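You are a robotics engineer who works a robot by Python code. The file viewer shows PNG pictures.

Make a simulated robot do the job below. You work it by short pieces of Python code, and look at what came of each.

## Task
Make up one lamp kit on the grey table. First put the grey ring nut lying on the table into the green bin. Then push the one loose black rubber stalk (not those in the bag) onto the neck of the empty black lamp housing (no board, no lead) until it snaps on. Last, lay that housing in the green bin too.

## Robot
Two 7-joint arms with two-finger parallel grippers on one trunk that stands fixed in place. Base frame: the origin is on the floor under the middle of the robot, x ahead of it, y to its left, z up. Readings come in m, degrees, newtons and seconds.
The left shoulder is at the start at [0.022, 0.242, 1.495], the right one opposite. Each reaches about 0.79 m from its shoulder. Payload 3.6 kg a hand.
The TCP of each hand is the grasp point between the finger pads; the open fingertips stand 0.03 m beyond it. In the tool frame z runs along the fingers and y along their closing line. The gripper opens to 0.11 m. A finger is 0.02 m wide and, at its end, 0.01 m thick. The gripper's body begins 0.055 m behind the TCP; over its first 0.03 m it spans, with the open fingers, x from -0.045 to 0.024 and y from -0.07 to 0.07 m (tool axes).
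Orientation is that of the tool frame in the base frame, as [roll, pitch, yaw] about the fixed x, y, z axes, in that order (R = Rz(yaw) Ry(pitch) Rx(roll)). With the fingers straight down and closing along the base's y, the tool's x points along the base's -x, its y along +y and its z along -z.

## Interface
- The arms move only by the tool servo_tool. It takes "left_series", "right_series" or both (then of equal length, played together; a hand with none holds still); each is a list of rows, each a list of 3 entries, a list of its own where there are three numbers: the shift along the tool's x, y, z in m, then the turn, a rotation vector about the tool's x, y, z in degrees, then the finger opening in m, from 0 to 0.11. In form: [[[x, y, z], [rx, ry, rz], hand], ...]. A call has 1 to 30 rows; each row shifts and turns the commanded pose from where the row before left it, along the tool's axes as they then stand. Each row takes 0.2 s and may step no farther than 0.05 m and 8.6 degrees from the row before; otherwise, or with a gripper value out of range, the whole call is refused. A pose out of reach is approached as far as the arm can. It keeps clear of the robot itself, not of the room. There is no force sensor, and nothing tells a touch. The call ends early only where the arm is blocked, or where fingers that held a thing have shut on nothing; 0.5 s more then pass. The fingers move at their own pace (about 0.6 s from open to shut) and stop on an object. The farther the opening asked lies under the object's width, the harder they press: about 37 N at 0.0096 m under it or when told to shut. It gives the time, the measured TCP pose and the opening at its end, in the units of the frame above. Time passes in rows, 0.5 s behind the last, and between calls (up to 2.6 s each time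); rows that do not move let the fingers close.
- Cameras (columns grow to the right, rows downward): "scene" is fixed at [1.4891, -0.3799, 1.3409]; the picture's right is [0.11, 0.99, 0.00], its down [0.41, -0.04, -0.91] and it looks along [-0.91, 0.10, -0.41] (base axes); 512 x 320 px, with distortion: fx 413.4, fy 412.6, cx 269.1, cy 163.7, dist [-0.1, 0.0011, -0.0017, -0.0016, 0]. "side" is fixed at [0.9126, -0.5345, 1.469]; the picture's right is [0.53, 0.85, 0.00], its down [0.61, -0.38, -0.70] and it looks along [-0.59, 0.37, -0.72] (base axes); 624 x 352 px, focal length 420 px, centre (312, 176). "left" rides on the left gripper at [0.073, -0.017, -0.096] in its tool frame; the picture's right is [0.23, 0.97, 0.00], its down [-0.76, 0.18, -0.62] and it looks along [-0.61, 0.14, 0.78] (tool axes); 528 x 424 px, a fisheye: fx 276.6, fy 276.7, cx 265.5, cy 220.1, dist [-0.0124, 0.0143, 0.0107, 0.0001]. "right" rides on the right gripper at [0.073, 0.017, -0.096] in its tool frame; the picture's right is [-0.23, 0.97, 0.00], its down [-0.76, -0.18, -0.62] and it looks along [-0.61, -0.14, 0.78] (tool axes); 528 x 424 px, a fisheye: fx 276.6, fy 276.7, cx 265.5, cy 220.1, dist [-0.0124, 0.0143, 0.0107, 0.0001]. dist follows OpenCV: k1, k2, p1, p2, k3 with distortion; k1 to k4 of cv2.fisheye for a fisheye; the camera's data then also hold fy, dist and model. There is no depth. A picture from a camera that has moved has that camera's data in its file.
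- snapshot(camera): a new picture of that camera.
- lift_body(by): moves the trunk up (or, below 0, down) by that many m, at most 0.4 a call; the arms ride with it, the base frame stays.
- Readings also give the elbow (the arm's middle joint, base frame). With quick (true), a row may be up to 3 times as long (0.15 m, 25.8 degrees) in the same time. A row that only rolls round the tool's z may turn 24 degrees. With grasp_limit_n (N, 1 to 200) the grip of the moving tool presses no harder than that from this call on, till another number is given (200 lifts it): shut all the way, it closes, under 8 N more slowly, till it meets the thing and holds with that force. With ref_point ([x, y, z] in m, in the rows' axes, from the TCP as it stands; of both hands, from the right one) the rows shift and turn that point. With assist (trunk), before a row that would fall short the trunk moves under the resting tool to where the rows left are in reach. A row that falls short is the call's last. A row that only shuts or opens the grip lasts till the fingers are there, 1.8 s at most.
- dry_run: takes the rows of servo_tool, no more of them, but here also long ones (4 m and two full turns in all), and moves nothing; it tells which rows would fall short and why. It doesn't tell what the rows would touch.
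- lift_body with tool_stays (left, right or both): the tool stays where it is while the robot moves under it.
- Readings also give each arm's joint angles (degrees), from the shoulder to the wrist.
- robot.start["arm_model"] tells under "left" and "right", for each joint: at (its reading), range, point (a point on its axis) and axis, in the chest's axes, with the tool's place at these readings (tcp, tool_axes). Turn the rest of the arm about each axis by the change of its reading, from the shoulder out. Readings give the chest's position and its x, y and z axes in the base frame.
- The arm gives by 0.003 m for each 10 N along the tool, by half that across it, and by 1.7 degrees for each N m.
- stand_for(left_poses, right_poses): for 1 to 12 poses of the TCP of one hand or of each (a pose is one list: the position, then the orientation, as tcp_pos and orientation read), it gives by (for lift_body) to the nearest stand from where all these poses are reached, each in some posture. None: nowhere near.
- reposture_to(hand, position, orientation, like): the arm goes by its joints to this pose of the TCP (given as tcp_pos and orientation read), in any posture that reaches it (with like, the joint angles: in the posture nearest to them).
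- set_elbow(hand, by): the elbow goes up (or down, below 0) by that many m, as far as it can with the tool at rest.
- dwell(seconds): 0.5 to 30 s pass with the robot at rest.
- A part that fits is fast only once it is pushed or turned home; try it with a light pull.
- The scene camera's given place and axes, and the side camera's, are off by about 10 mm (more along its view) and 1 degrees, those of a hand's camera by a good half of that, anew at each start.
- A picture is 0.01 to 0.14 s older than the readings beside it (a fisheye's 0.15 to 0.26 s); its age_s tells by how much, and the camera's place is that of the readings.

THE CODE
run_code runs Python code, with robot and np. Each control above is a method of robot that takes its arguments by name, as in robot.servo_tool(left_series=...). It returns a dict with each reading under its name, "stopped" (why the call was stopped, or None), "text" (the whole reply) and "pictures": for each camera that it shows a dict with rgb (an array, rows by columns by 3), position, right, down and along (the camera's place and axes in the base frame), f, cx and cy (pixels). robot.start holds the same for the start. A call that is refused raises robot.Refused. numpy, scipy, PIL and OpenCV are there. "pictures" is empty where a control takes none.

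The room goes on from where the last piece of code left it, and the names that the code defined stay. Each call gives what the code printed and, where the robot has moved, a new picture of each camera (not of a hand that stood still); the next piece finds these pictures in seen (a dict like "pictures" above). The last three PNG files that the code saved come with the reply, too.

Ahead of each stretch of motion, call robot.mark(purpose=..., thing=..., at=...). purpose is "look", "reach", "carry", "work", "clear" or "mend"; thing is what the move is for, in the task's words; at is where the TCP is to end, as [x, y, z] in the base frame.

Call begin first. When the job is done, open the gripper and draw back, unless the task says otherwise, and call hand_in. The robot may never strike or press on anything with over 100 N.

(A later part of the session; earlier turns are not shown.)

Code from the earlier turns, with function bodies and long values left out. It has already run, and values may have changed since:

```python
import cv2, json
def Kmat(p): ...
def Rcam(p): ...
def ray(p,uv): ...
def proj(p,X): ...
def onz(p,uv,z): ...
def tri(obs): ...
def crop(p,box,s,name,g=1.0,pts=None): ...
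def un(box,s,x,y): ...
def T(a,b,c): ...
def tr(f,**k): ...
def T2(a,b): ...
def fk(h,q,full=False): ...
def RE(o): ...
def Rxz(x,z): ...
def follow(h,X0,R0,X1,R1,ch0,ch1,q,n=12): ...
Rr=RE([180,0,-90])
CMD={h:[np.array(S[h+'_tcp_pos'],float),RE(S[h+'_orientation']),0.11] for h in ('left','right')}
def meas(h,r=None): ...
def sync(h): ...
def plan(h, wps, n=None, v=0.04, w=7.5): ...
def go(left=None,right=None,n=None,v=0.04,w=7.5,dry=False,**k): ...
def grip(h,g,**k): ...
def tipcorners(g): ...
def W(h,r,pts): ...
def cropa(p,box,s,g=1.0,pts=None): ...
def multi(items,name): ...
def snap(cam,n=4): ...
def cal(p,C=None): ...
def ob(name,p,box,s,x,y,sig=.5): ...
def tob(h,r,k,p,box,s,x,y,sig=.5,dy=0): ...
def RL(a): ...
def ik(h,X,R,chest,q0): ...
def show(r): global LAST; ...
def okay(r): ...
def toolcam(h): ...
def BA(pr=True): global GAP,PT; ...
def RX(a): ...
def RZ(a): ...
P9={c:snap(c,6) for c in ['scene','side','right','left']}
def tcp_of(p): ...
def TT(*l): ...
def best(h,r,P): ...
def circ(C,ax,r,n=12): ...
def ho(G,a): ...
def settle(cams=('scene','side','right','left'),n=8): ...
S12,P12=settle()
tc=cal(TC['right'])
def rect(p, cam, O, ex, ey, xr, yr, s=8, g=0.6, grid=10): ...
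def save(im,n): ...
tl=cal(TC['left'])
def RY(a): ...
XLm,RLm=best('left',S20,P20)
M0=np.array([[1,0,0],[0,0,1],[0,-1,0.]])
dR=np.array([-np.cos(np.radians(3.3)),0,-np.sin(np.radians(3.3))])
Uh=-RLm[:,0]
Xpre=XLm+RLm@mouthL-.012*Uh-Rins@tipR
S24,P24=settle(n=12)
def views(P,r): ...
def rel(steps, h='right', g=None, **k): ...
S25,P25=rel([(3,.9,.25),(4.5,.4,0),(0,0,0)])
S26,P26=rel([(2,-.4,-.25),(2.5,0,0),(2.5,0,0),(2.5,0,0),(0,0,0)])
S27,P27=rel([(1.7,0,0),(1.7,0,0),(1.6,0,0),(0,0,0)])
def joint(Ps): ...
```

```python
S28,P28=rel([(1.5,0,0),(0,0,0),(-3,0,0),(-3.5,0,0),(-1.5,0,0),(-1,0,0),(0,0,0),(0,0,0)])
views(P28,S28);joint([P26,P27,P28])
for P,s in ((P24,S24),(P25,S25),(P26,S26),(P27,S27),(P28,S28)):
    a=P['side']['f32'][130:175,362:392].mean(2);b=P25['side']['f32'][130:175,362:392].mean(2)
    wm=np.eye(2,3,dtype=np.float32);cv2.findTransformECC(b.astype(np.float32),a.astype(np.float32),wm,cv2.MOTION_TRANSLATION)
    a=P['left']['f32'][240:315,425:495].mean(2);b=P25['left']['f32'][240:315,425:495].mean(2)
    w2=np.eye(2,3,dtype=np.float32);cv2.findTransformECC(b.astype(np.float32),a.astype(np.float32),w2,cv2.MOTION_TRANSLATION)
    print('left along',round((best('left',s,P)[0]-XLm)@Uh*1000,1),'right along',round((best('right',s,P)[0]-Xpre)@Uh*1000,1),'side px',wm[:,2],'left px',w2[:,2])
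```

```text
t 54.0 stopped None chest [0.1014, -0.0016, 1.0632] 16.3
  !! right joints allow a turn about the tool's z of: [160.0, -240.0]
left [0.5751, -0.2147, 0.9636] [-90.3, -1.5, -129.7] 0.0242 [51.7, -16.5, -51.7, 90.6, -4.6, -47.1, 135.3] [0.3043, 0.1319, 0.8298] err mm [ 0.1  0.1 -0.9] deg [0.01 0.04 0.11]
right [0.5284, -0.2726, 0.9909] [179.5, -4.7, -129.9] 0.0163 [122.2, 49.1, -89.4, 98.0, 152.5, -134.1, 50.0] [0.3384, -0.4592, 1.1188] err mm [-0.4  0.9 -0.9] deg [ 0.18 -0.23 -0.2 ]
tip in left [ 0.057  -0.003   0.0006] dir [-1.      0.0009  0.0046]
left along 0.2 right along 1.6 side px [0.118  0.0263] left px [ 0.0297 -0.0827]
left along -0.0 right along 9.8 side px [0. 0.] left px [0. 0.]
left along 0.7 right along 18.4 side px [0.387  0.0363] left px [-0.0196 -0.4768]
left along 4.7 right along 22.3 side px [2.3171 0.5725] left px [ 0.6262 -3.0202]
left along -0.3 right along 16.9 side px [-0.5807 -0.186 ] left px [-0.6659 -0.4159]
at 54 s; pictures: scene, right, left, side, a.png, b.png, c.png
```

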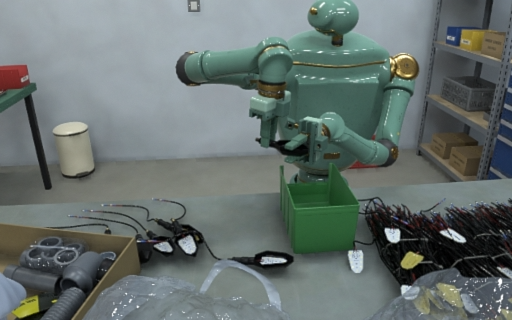

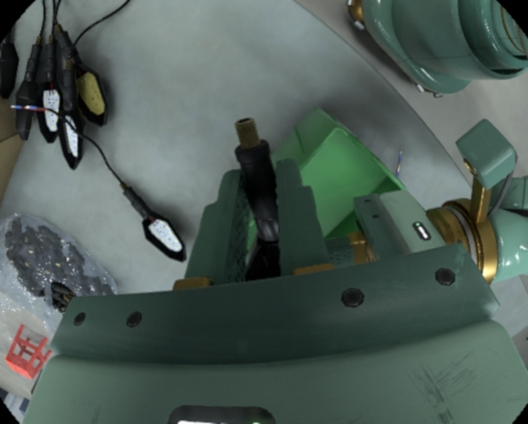

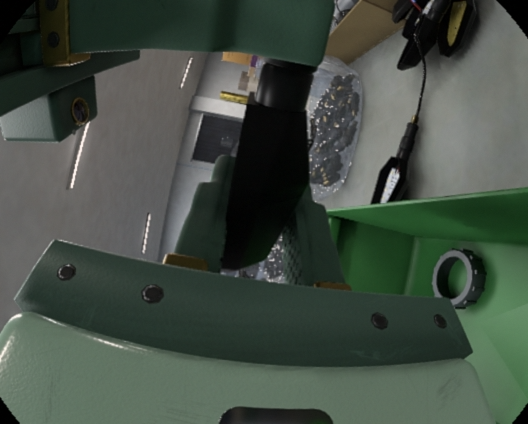

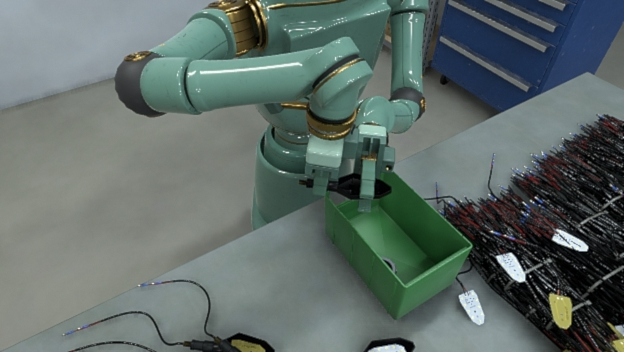

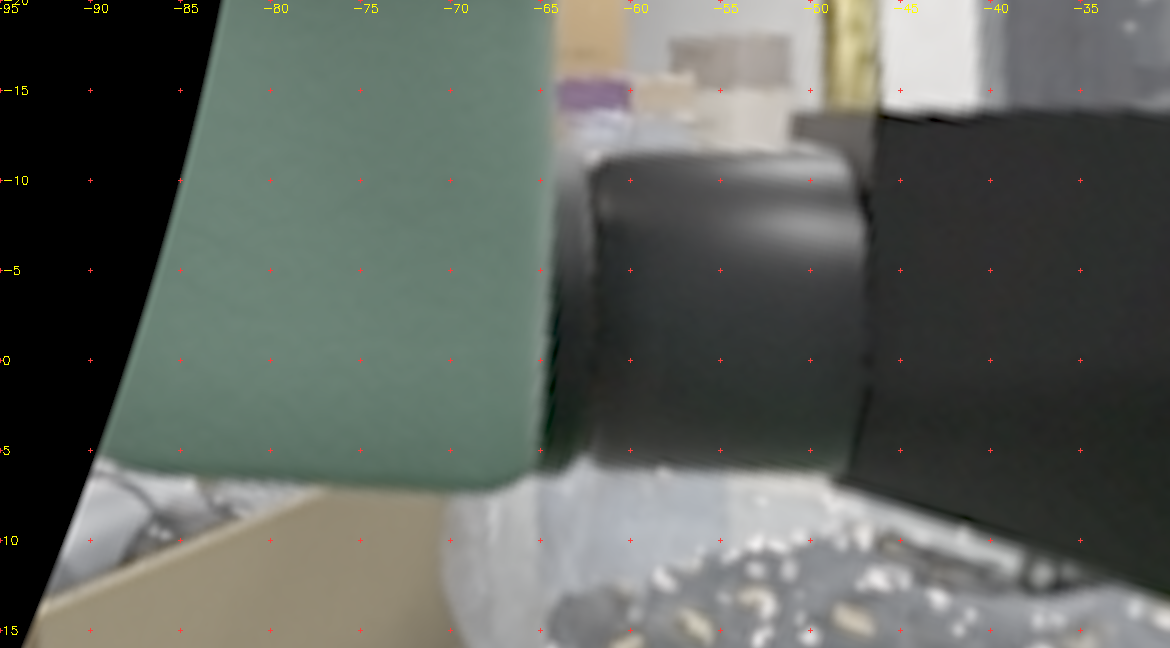

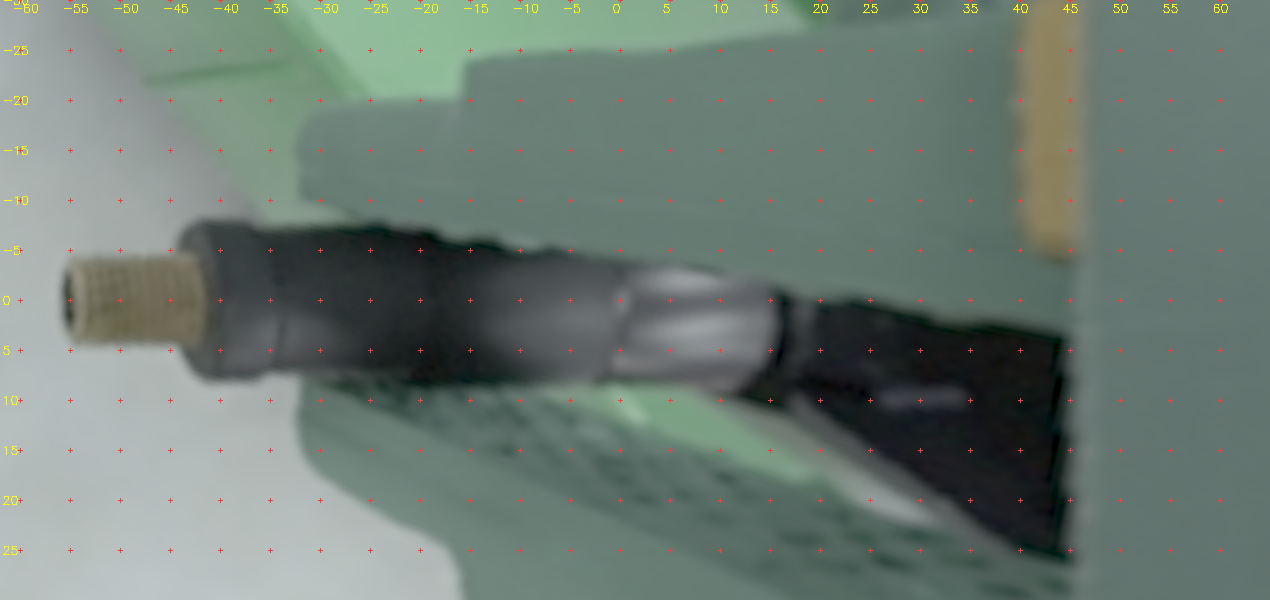

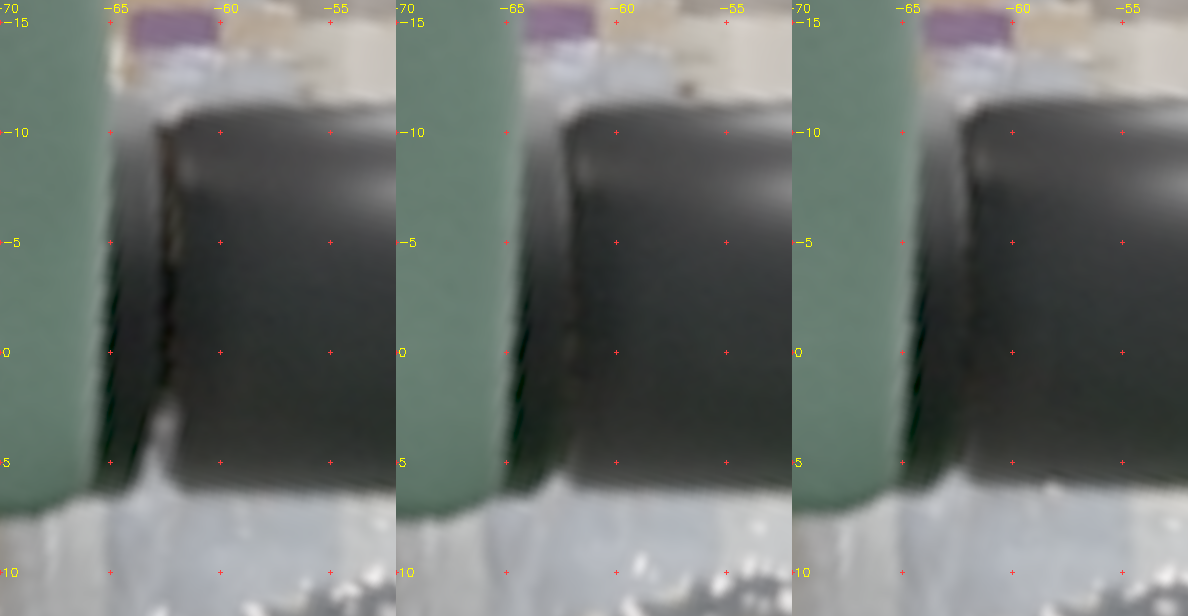

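```python
S29,P29=rel([(-1,0,0),(-1,0,0),(0,0,0)])
views(P29,S29);joint([P27,P28,P29])
for P,s in ((P28,S28),(P29,S29)):
    a=P['side']['f32'][130:175,362:392].mean(2);b=P25['side']['f32'][130:175,362:392].mean(2)
    wm=np.eye(2,3,dtype=np.float32);cv2.findTransformECC(b.astype(np.float32),a.astype(np.float32),wm,cv2.MOTION_TRANSLATION)
    print('left along',round((best('left',s,P)[0]-XLm)@Uh*1000,1),'right along',round((best('right',s,P)[0]-Xpre)@Uh*1000,1),'side px',wm[:,2])
```

```text
t 54.7 stopped None chest [0.1014, -0.0017, 1.0632] 16.3
  !! right joints allow a turn about the tool's z of: [160.0, -240.0]
left [0.5724, -0.2156, 0.9649] [-90.3, -1.4, -129.8] 0.0242 [51.7, -16.6, -51.8, 90.6, -4.7, -47.2, 135.3] [0.3043, 0.1319, 0.8298] err mm [-2.6 -0.8  0.4] deg [ 0.09 -0.03  0.01]
right [0.5278, -0.2743, 0.9922] [179.5, -4.6, -129.9] 0.0163 [122.2, 49.4, -89.4, 98.3, 152.5, -134.0, 49.9] [0.3354, -0.4617, 1.121] err mm [0.3 0.7 0.3] deg [ 0.26 -0.29 -0.2 ]
tip in left [ 0.0563 -0.0032  0.0016] dir [-1.      0.0001  0.0031]
left along -0.3 right along 16.9 side px [-0.5807 -0.186 ]
left along -2.3 right along 15.5 side px [-0.9413 -0.6235]
at 55 s; pictures: scene, side, a.png, b.png, c.png
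```

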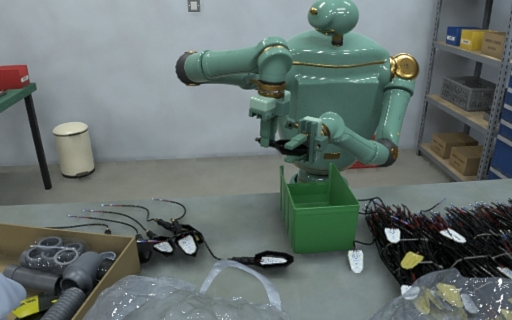

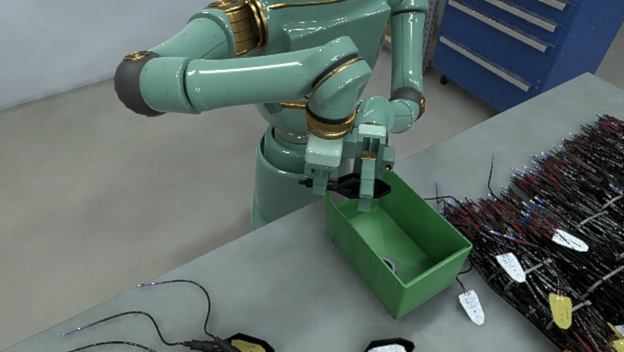

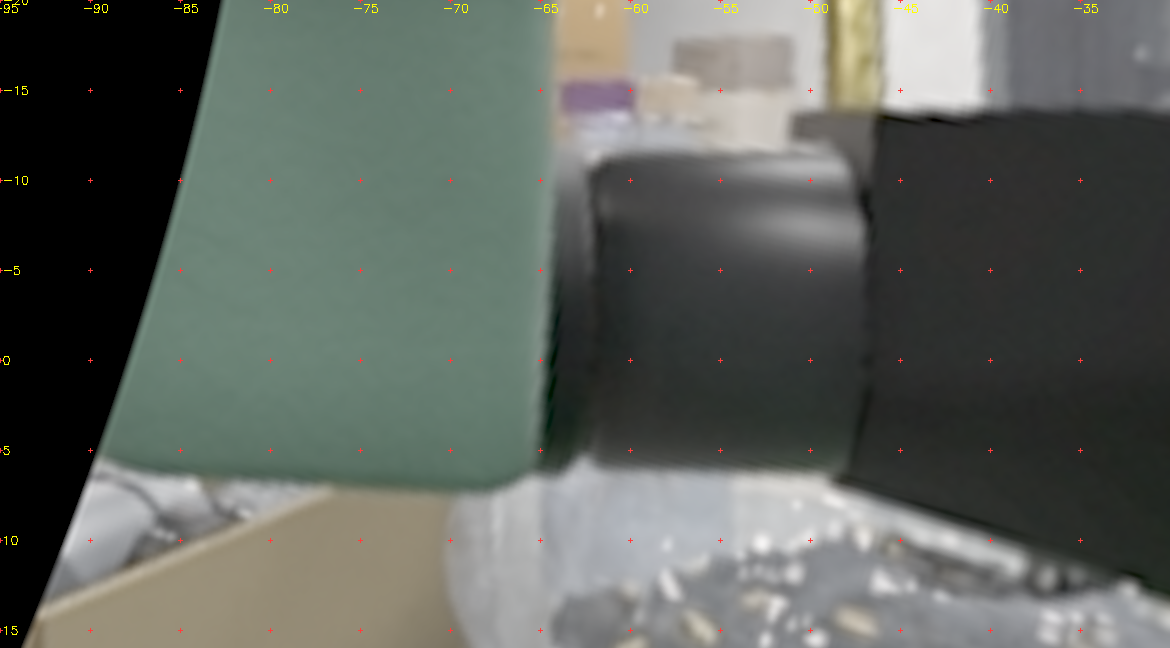

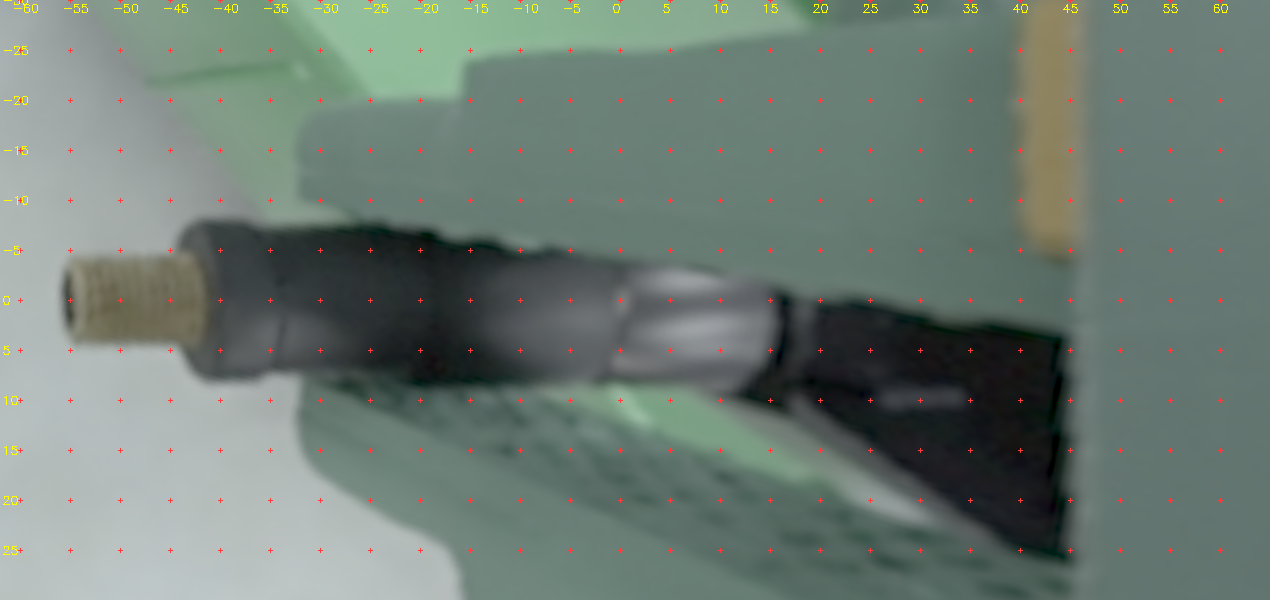

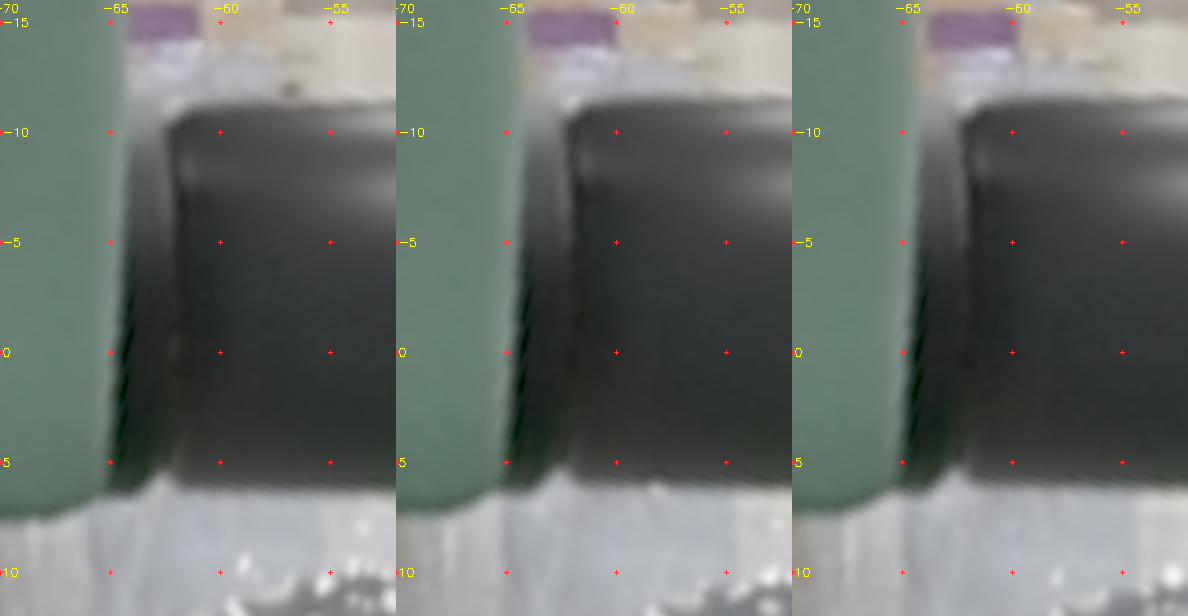

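```python
Xq=XLm+RLm@[.028,-.019,.0008];Rq=RLm@M0@RY(-2.)
robot.mark(purpose='reach',thing='lamp housing with its stalk',at=Xq.tolist())
r=grip('right',.04)
sync('right')
X0=CMD['right'][0]
wr=[(X0+.35*(Xq-X0),None,.068),(Xq,Rq,.068)]
go(right=wr,dry=True,v=.016)
r=go(right=wr,v=.016)
S30,P30=settle()
XLm,RLm=best('left',S30,P30);XRm,RRm=best('right',S30,P30)
print('right TCP in left frame',RLm.T@(XRm-XLm),RLm.T@RRm)
save(rect(P30['left'],tl,[0,0,.0005],[-1,0,0],[0,1,0],(-95,20),(-30,25),10,.5),'a.png')
save(rect(P30['right'],tc,[0,0,.0065],[-1,0,0],[0,-1,0],(-95,40),(-45,45),9,.5),'b.png')
```

```text
t 55.3 stopped None chest [0.1014, -0.0017, 1.0632] 16.3
  !! right joints allow a turn about the tool's z of: [160.0, -240.0]
left [0.5754, -0.2145, 0.9647] [-90.3, -1.5, -129.8] 0.0242 [51.9, -16.3, -51.7, 90.6, -4.3, -47.0, 135.3] [0.3044, 0.1353, 0.8293] err mm [0.4 0.3 0.2] deg [0.01 0.04 0.01]
right [0.5256, -0.2746, 0.9914] [179.7, -5.1, -130.1] 0.0403 [122.4, 49.6, -89.7, 98.7, 152.6, -134.2, 50.3] [0.3365, -0.4576, 1.1206] err mm [-1.9  0.4 -0.5] deg [-0.26 -0.12 -0.38]
5 rows: every row is in reach
t 56.8 stopped None chest [0.1014, -0.0016, 1.0632] 16.3
  !! right joints allow a turn about the tool's z of: [160.0, -240.0]
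left [0.5752, -0.2146, 0.9647] [-90.3, -1.5, -129.8] 0.0242 [51.9, -16.4, -51.7, 90.6, -4.3, -47.0, 135.3] [0.3044, 0.1353, 0.8293] err mm [0.2 0.2 0.2] deg [0.01 0.04 0.01]
right [0.5596, -0.2352, 0.9843] [179.6, 0.5, -129.4] 0.0686 [117.3, 43.7, -84.5, 93.2, 144.9, -127.8, 46.1] [0.3614, -0.4383, 1.1077] err mm [1.5 1.3 0.1] deg [0.07 0.11 0.42]
t 57.3 stopped None chest [0.1014, -0.0016, 1.0632] 16.3
left [0.5752, -0.2145, 0.9646] [-90.3, -1.5, -129.8] 0.0242 [51.9, -16.4, -51.7, 90.6, -4.4, -47.0, 135.3] [0.3044, 0.1353, 0.8293] err mm [0.2 0.3 0.1] deg [0.01 0.04 0.01]
right [0.5595, -0.2352, 0.9842] [179.6, 0.5, -129.4] 0.0686 [117.2, 43.7, -84.4, 93.3, 144.8, -127.8, 46.1] [0.3614, -0.4383, 1.1077] err mm [ 1.4  1.3 -0. ] deg [0.07 0.11 0.42]
right TCP in left frame [ 0.0253 -0.0189  0.0001] [[ 0.9994  0.0063 -0.0342]
 [ 0.0342 -0.003   0.9994]
 [ 0.0062 -1.     -0.0032]]
at 57 s; pictures: scene, right, side, a.png, b.png
```

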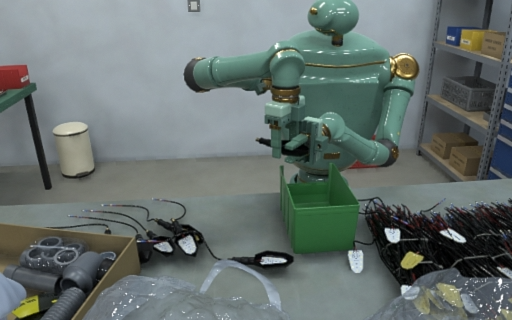

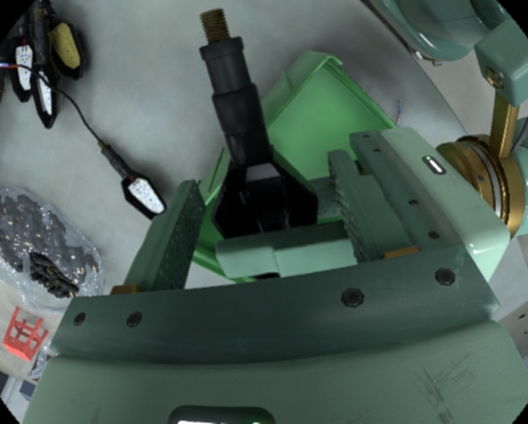

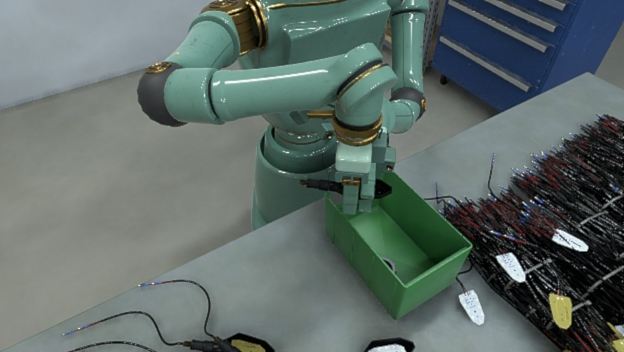

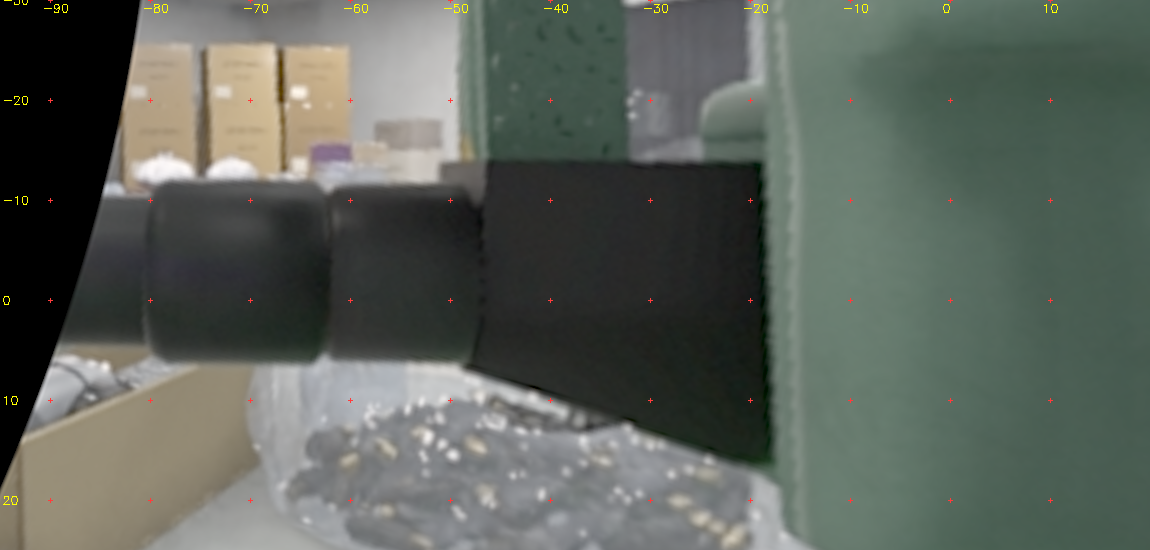

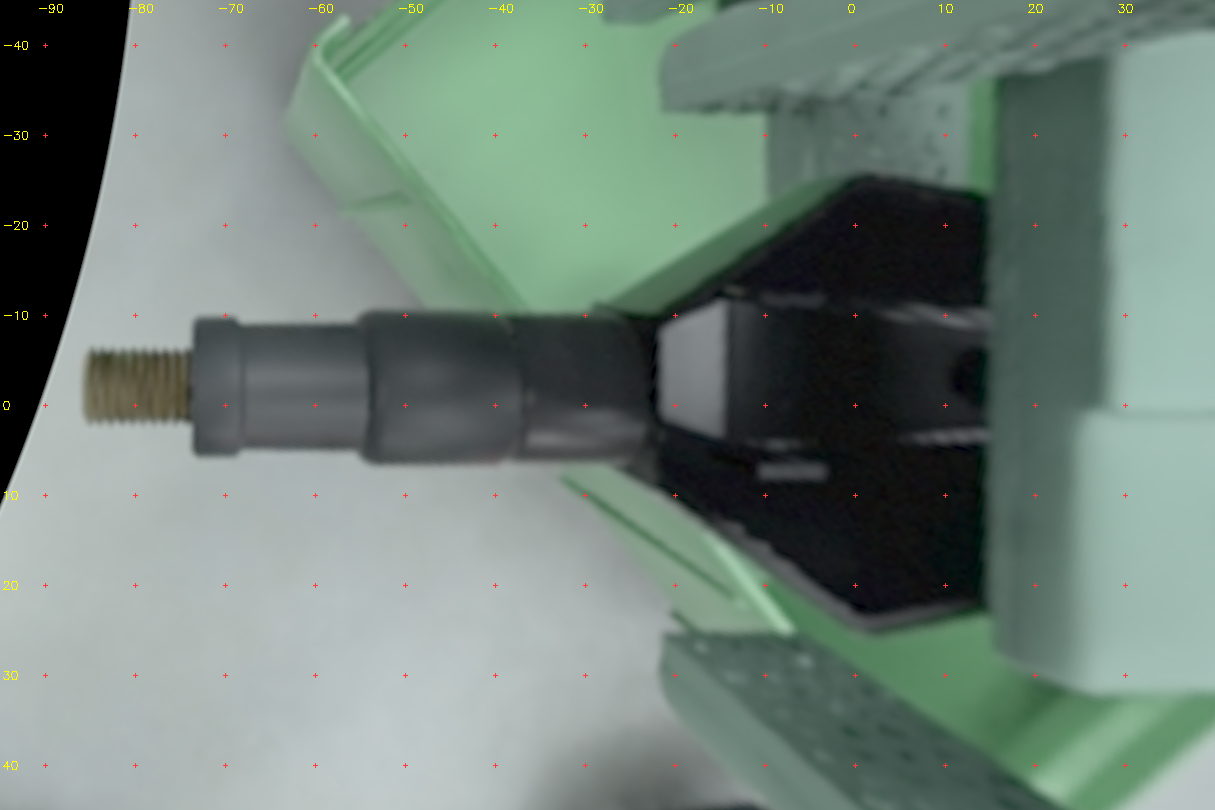

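```python
r=grip('right',0.0);S31=r
ringB=tri([(cal(P9['left']),un((240,0),4,463,221)),(cal(P12['left']),un((120,0),4,1137,578))]);print(ringB,onz(cal(P9['left']),un((240,0),4,463,221),.783),onz(cal(P12['left']),un((120,0),4,1137,578),.783))
print('floor corners',onz(cal(P12['left']),un((120,0),4,1022,553),.765),tri([(cal(P12['left']),un((120,0),4,1022,553)),(cal(P9['left']),un((240,0),4,359,270))]))
rc=onz(cal(P12['left']),un((120,0),4,1137,578),.783)[:2]
def poly(p,n=12): p=np.array(p);return np.vstack([np.linspace(p[i],p[(i+1)%len(p)],n) for i in range(len(p))])
half=[(.087,.004),(.075,.008),(.022,.009),(-.002,.025),(-.046,.016),(-.064,.004)]
part=poly(half+[(x,-y) for x,y in half[::-1]])
fing=np.vstack([poly([(.011,s*.025),(.011,s*.043),(-.011,s*.043),(-.011,s*.025)]) for s in (1,-1)])
body=poly([(.024,.057),(-.026,.057),(-.026,-.057),(.024,-.057)])
def clr(x,y,a):
    R=(RZ(a)@Rr)[:2,:2];o=[]
    for P in (part,fing,body):
        Q=P@R.T+[x,y];o.append(min((Q[:,0]-.488).min(),(.70-Q[:,0]).min(),(Q[:,1]+.233).min(),(-.093-Q[:,1]).min()))
        if P is not body: o.append(np.linalg.norm(Q-rc,axis=1).min()-.027)
    return np.array(o)
for a in (-70,-75,-80,-85,-90,80,90,95):
    b=max(((clr(x,y,a).min(),x,y) for x in np.arange(.55,.60,.002) for y in np.arange(-.17,-.15,.001)));print(a,np.round(b,4),clr(b[1],b[2],a))
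```

```text
t 58.3 stopped None chest [0.1015, -0.0016, 1.0632] 16.3
  !! right joints allow a turn about the tool's z of: [160.0, -240.0]
left [0.5753, -0.2147, 0.9647] [-90.4, -1.5, -129.8] 0.0242 [51.9, -16.4, -51.6, 90.5, -4.3, -47.1, 135.3] [0.305, 0.132, 0.8299] err mm [0.3 0.1 0.2] deg [0.07 0.11 0.  ]
right [0.5595, -0.2355, 0.9845] [179.5, 0.5, -129.4] 0.0507 [117.3, 43.7, -84.5, 93.2, 145.0, -127.9, 46.1] [0.3614, -0.4383, 1.1077] err mm [1.4 1.  0.3] deg [0.14 0.19 0.42]
(array([ 0.6313, -0.1989,  0.7803]), [0.0002, 0.0002]) [ 0.6289 -0.1967  0.783 ] [ 0.628  -0.1975  0.783 ]
floor corners [ 0.7125 -0.2342  0.765 ] (array([ 0.7174, -0.2363,  0.762 ]), [0.0004, 0.0004])
-70 [ 0.0024  0.574  -0.166 ] [0.0029 0.0032 0.0228 0.0024 0.0052]
-75 [ 0.0029  0.576  -0.158 ] [0.0029 0.0067 0.0206 0.0033 0.0032]
-80 [ 0.0034  0.578  -0.157 ] [0.0036 0.0042 0.0197 0.0047 0.0034]
-85 [ 0.003  0.578 -0.155] [0.003  0.0031 0.0182 0.0083 0.003 ]
-90 [ 0.002  0.58  -0.152] [0.005  0.0023 0.016  0.0101 0.002 ]
80 [ 0.0006  0.596  -0.155 ] [0.0176 0.0006 0.0177 0.0009 0.0014]
90 [ 0.006  0.578 -0.156] [0.026 0.006 0.02  0.012 0.006]
95 [ 0.0079  0.56   -0.16  ] [0.0079 0.0081 0.0232 0.0265 0.0081]
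at 58 s; pictures: scene, right, side
```

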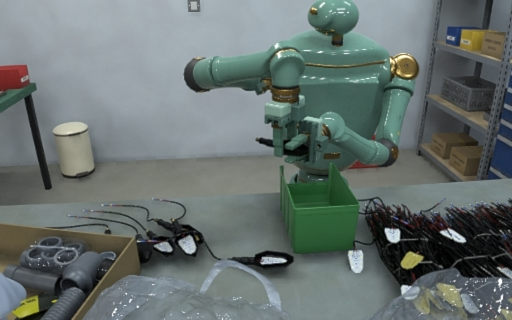

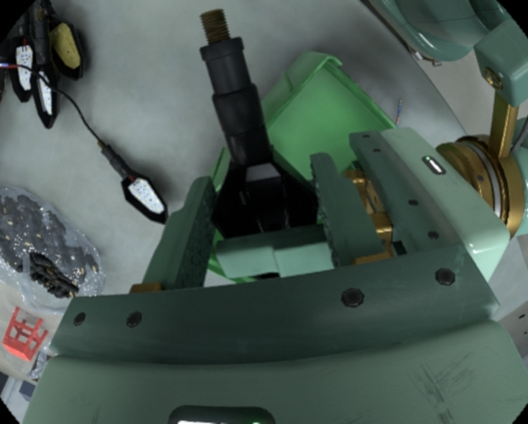

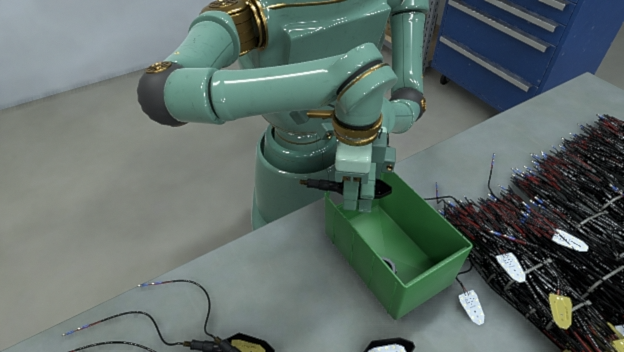

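```python
rc=np.array([.630,-.198]);print(clr(.580,-.159,-80))
robot.mark(purpose='clear',thing='lamp housing with its stalk',at=[.49,-.03,.975])
r=grip('left',.05)
assert r['right_opening']>.045
sync('left');CMD['right'][0],CMD['right'][1]=best('right',S30,P30)
X0,R0=CMD['left'][:2]
lr,lc=plan('left',[(X0-.07*R0[:,2],None,None),([.497,-.115,.968],None,None),([.49,-.03,.975],None,None)],v=.03)
Rb=RZ(-80)@RX(3.5)@Rr
rr,rcm=plan('right',[([.586,-.166,.95],RZ(-77)@RX(3.5)@Rr,None),([.588,-.159,.90],Rb,None),([.587,-.159,.842],Rb,None)],v=.026,w=7)
k=5
rr=[[[0,0,0],[0,0,0],0.0]]*k+rr;lr=lr+[[[0,0,0],[0,0,0],.05]]*(len(rr)-len(lr))
d=tr(robot.dry_run,left_series=lr,right_series=rr);print(len(rr),d)
if 'every row' in d:
    robot.mark(purpose='carry',thing='lamp housing with its stalk',at=[.580,-.159,.80])
    r=robot.servo_tool(left_series=lr,right_series=rr);CMD['left']=lc;CMD['right']=rcm;show(r)
    S32,P32=settle()
    print(best('right',S32,P32))
    multi([(P32['right'],(0,0,528,424),2,.7)],'a.png')
    multi([(P32['left'],(200,0,528,250),3,.7)],'b.png')
    multi([(P32['scene'],(260,130,380,260),5,.8),(P32['side'],(320,150,480,320),4,.8)],'c.png')
```

```text
[0.0056 0.0028 0.0217 0.0047 0.0054]
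t 58.9 stopped None chest [0.1015, -0.0016, 1.0632] 16.3
  !! left joints allow a turn about the tool's z of: [360.0, -10.0]
left [0.575, -0.2148, 0.9648] [-89.9, -1.2, -129.8] 0.0498 [51.8, -16.4, -51.7, 90.5, -4.9, -46.6, 135.2] [0.305, 0.1315, 0.8324] err mm [-0.   0.   0.3] deg [-0.02 -0.46  0.02]
right [0.5596, -0.2355, 0.9844] [179.5, 0.5, -129.4] 0.0507 [117.3, 43.7, -84.5, 93.2, 145.0, -127.9, 46.0] [0.3614, -0.4383, 1.1077] err mm [1.5 1.  0.2] deg [0.14 0.19 0.42]
16 every row is in reach
t 62.5 stopped None chest [0.1016, -0.0015, 1.0629] 16.3
  !! left joints allow a turn about the tool's z of: [360.0, -60.0]
  !! right joints allow a turn about the tool's z of: [120.0, -280.0]
left [0.4901, -0.0293, 0.9775] [-89.9, -1.2, -129.8] 0.0498 [38.3, 11.6, -45.0, 136.0, 16.0, -64.1, 132.8] [0.2572, 0.2847, 0.7795] err mm [0.1 0.7 2.5] deg [0. 0. 0.]
right [0.5859, -0.1597, 0.8413] [-179.9, 3.4, -170.0] 0.0507 [105.5, 33.4, -93.5, 91.1, 117.9, -101.1, 79.2] [0.396, -0.3888, 1.0501] err mm [-1.1 -0.7 -0.7] deg [-0.12  0.08 -0.01]
t 63.0 stopped None chest [0.1015, -0.0015, 1.0629] 16.3
left [0.4901, -0.0292, 0.9773] [-89.9, -1.2, -129.8] 0.0498 [38.3, 11.6, -45.0, 136.0, 16.0, -64.1, 132.8] [0.2572, 0.2847, 0.7795] err mm [0.1 0.8 2.3] deg [0. 0. 0.]
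right [0.5854, -0.1596, 0.8416] [-179.9, 3.4, -170.0] 0.0507 [105.5, 33.5, -93.5, 91.3, 117.8, -101.1, 79.4] [0.396, -0.3888, 1.0501] err mm [-1.6 -0.6 -0.4] deg [-0.12  0.08 -0.01]
(array([ 0.5856, -0.1607,  0.8417]), array([[-0.983 , -0.1736,  0.0594],
       [-0.1734,  0.9848,  0.0086],
       [-0.06  , -0.0019, -0.9982]]))
at 63 s; pictures: scene, right, left, side, a.png, b.png, c.png
```

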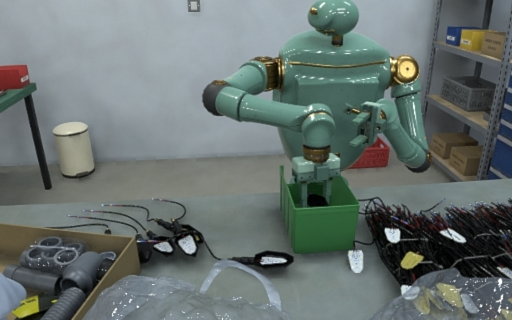

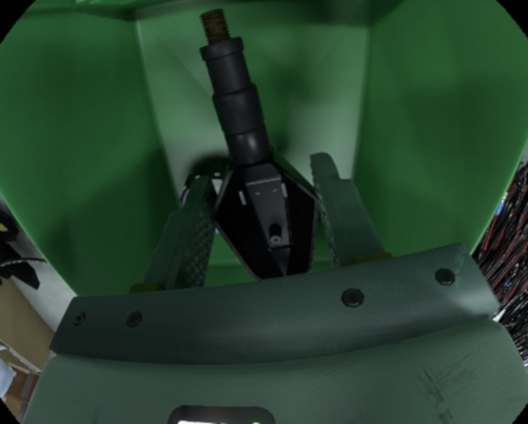

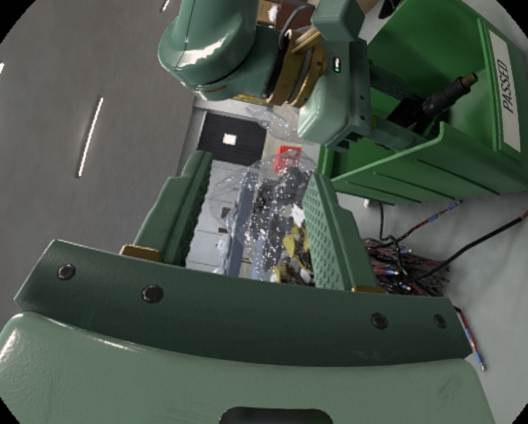

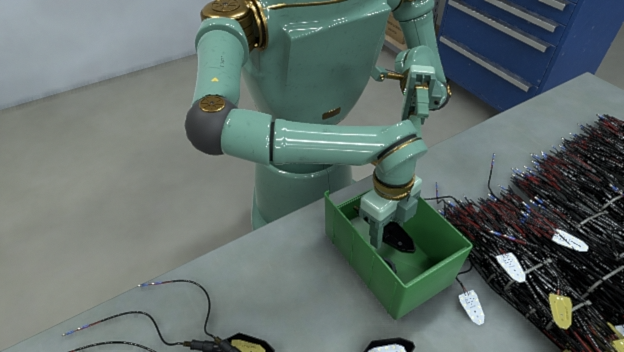

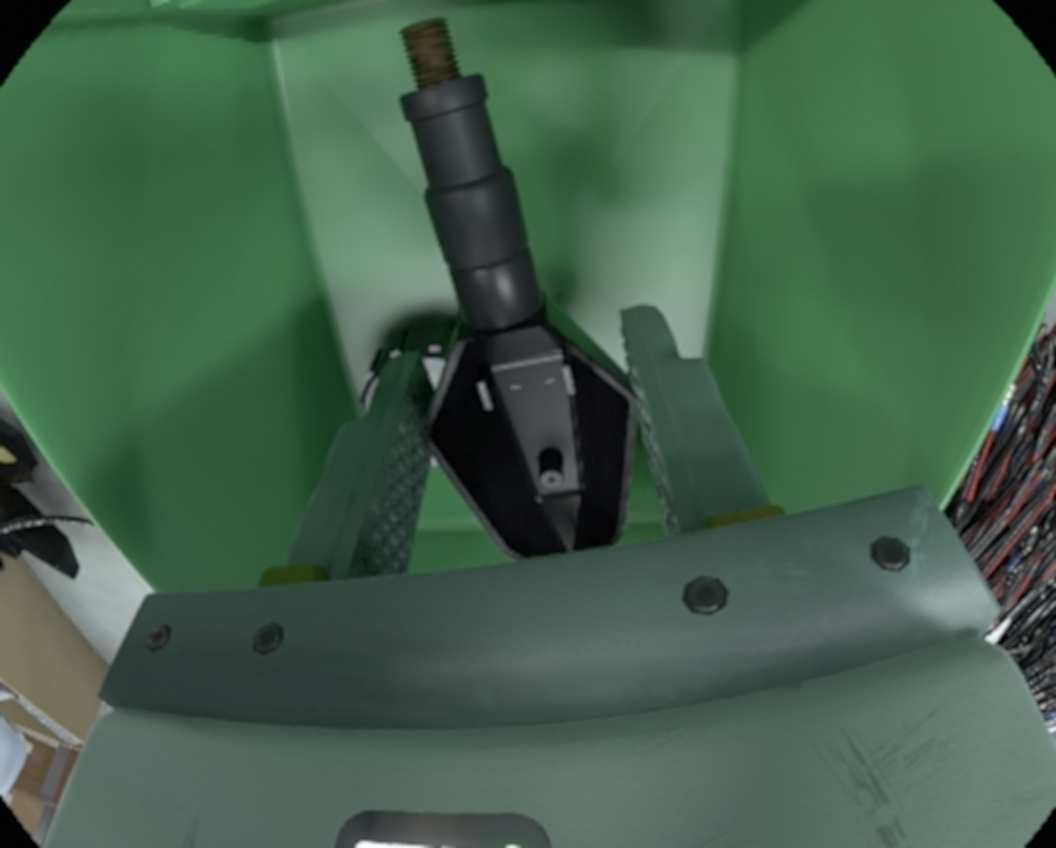

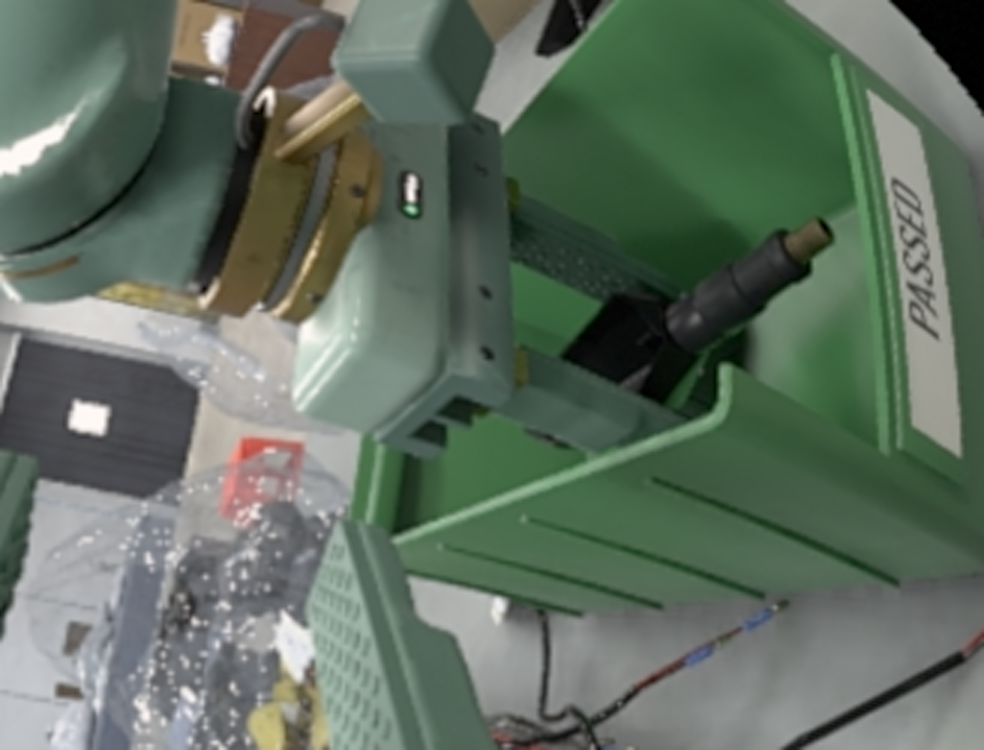

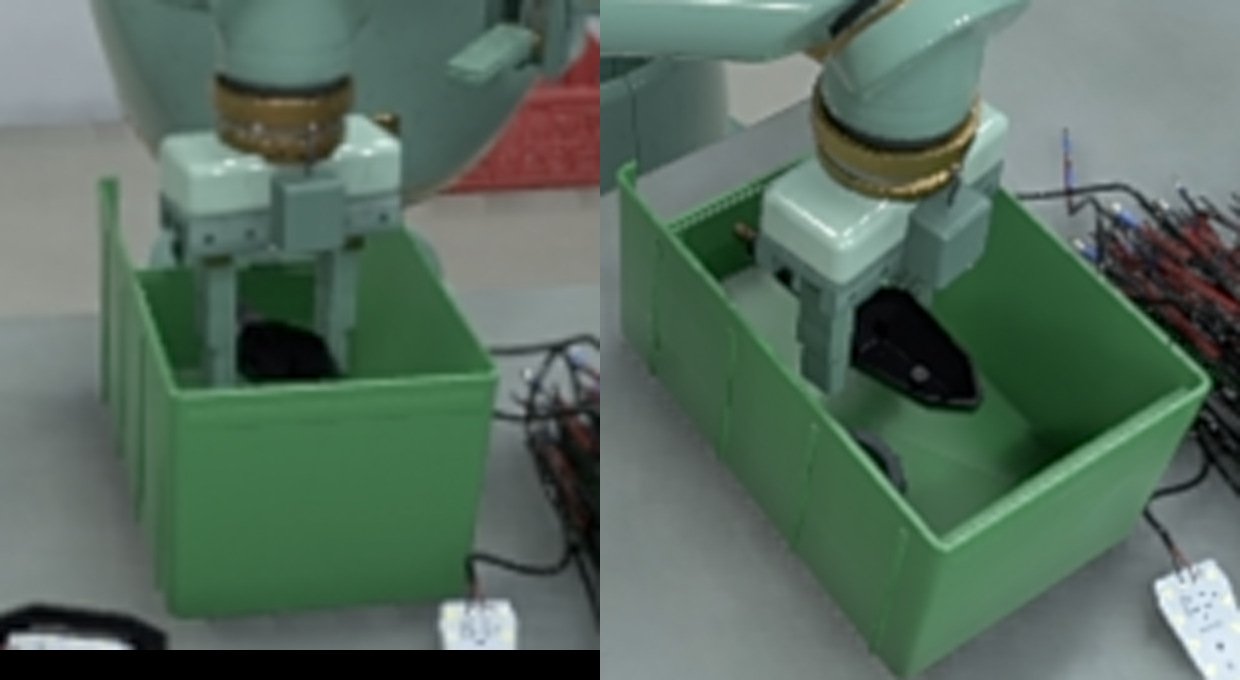

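```python
c=cal(P32['right'])
for n,xy,z in [('floor -y',(276,35),.764),('floor +y',(737,50),.764),('ring near',(434,360),.7805),('rim +y',(1000,385),.884),('rim -y',(70,478),.884)]: print(n,onz(c,un((0,0),2,*xy),z))
print('brass',TT((P32['right'],((0,0),2),(423,25)),(P32['left'],((200,0),3),(826,230))))
XRm,RRm=best('right',S32,P32)
bd=np.array([[sx,sy*.057,-.055] for sx in (.024,-.024) for sy in (1,-1)])@RRm.T+XRm;print(bd)
multi([(P32['left'],(270,20,420,190),4,.7,proj(cal(P32['left']),bd)),(P32['scene'],(270,140,370,220),7,.8,proj(cal(P32['scene']),bd))],'a.png')
```

```text
floor -y [ 0.4938 -0.2303  0.764 ]
floor +y [ 0.5083 -0.0956  0.764 ]
ring near [ 0.6053 -0.1934  0.7805]
rim +y [ 0.5438 -0.0902  0.884 ]
rim -y [ 0.5551 -0.238   0.884 ]
brass (array([ 0.502 , -0.1755,  0.8233]), [0.0, 0.0])
[[ 0.5488 -0.1092  0.8951]
 [ 0.5686 -0.2215  0.8953]
 [ 0.596  -0.1009  0.898 ]
 [ 0.6158 -0.2132  0.8982]]
at 63 s; pictures: a.png
```

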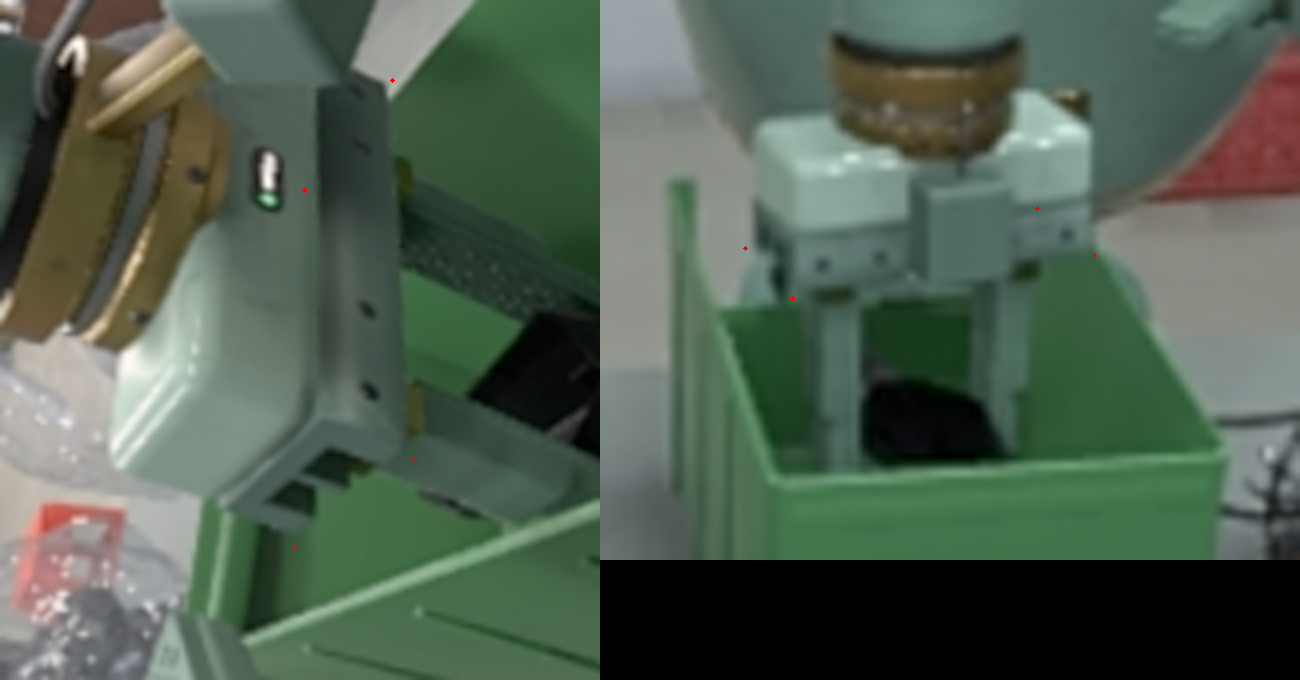

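```python
CMD['right'][0],CMD['right'][1]=XRm,RRm
r=go(right=[([.5805,-.1595,.818],None,None),([.580,-.1595,.800],None,None)],n=5)
S33,P33=settle()
print(best('right',S33,P33))
multi([(P33['right'],(0,0,528,424),2,.6)],'a.png')
multi([(P33['left'],(260,0,528,250),3,.6)],'b.png')
multi([(P33['scene'],(260,130,380,260),5,.8),(P33['side'],(320,150,480,320),4,.8)],'c.png')
```

```text
t 64.4 stopped None chest [0.1014, -0.0012, 1.0618] 16.3
  !! right joints allow a turn about the tool's z of: [100.0, -260.0]
left [0.4901, -0.0292, 0.9774] [-89.9, -1.2, -129.8] 0.0498 [38.4, 11.6, -45.0, 136.1, 16.1, -64.3, 132.8] [0.2557, 0.2863, 0.7785] err mm [0.1 0.8 2.4] deg [0. 0. 0.]
right [0.5832, -0.1587, 0.7998] [-179.9, 3.4, -169.9] 0.0507 [99.9, 33.1, -92.9, 91.1, 111.6, -98.0, 78.6] [0.3933, -0.3907, 1.0234] err mm [ 3.2  0.8 -0.2] deg [-0.    0.04  0.1 ]
t 64.9 stopped None chest [0.1014, -0.0013, 1.0618] 16.3
left [0.4901, -0.0293, 0.9774] [-89.9, -1.2, -129.8] 0.0498 [38.3, 11.6, -45.0, 136.1, 16.1, -64.3, 132.8] [0.2557, 0.2863, 0.7785] err mm [0.1 0.7 2.4] deg [0. 0. 0.]
right [0.5831, -0.1587, 0.8] [-179.9, 3.4, -170.0] 0.0507 [99.9, 33.1, -92.9, 91.1, 111.7, -98.0, 78.6] [0.396, -0.3885, 1.0263] err mm [3.1 0.8 0. ] deg [-0.    0.04 -0.  ]
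(array([ 0.5825, -0.1582,  0.7999]), array([[-0.9831, -0.1734,  0.0594],
       [-0.1733,  0.9848,  0.0076],
       [-0.0598, -0.0029, -0.9982]]))
at 65 s; pictures: scene, right, side, a.png, b.png, c.png
```

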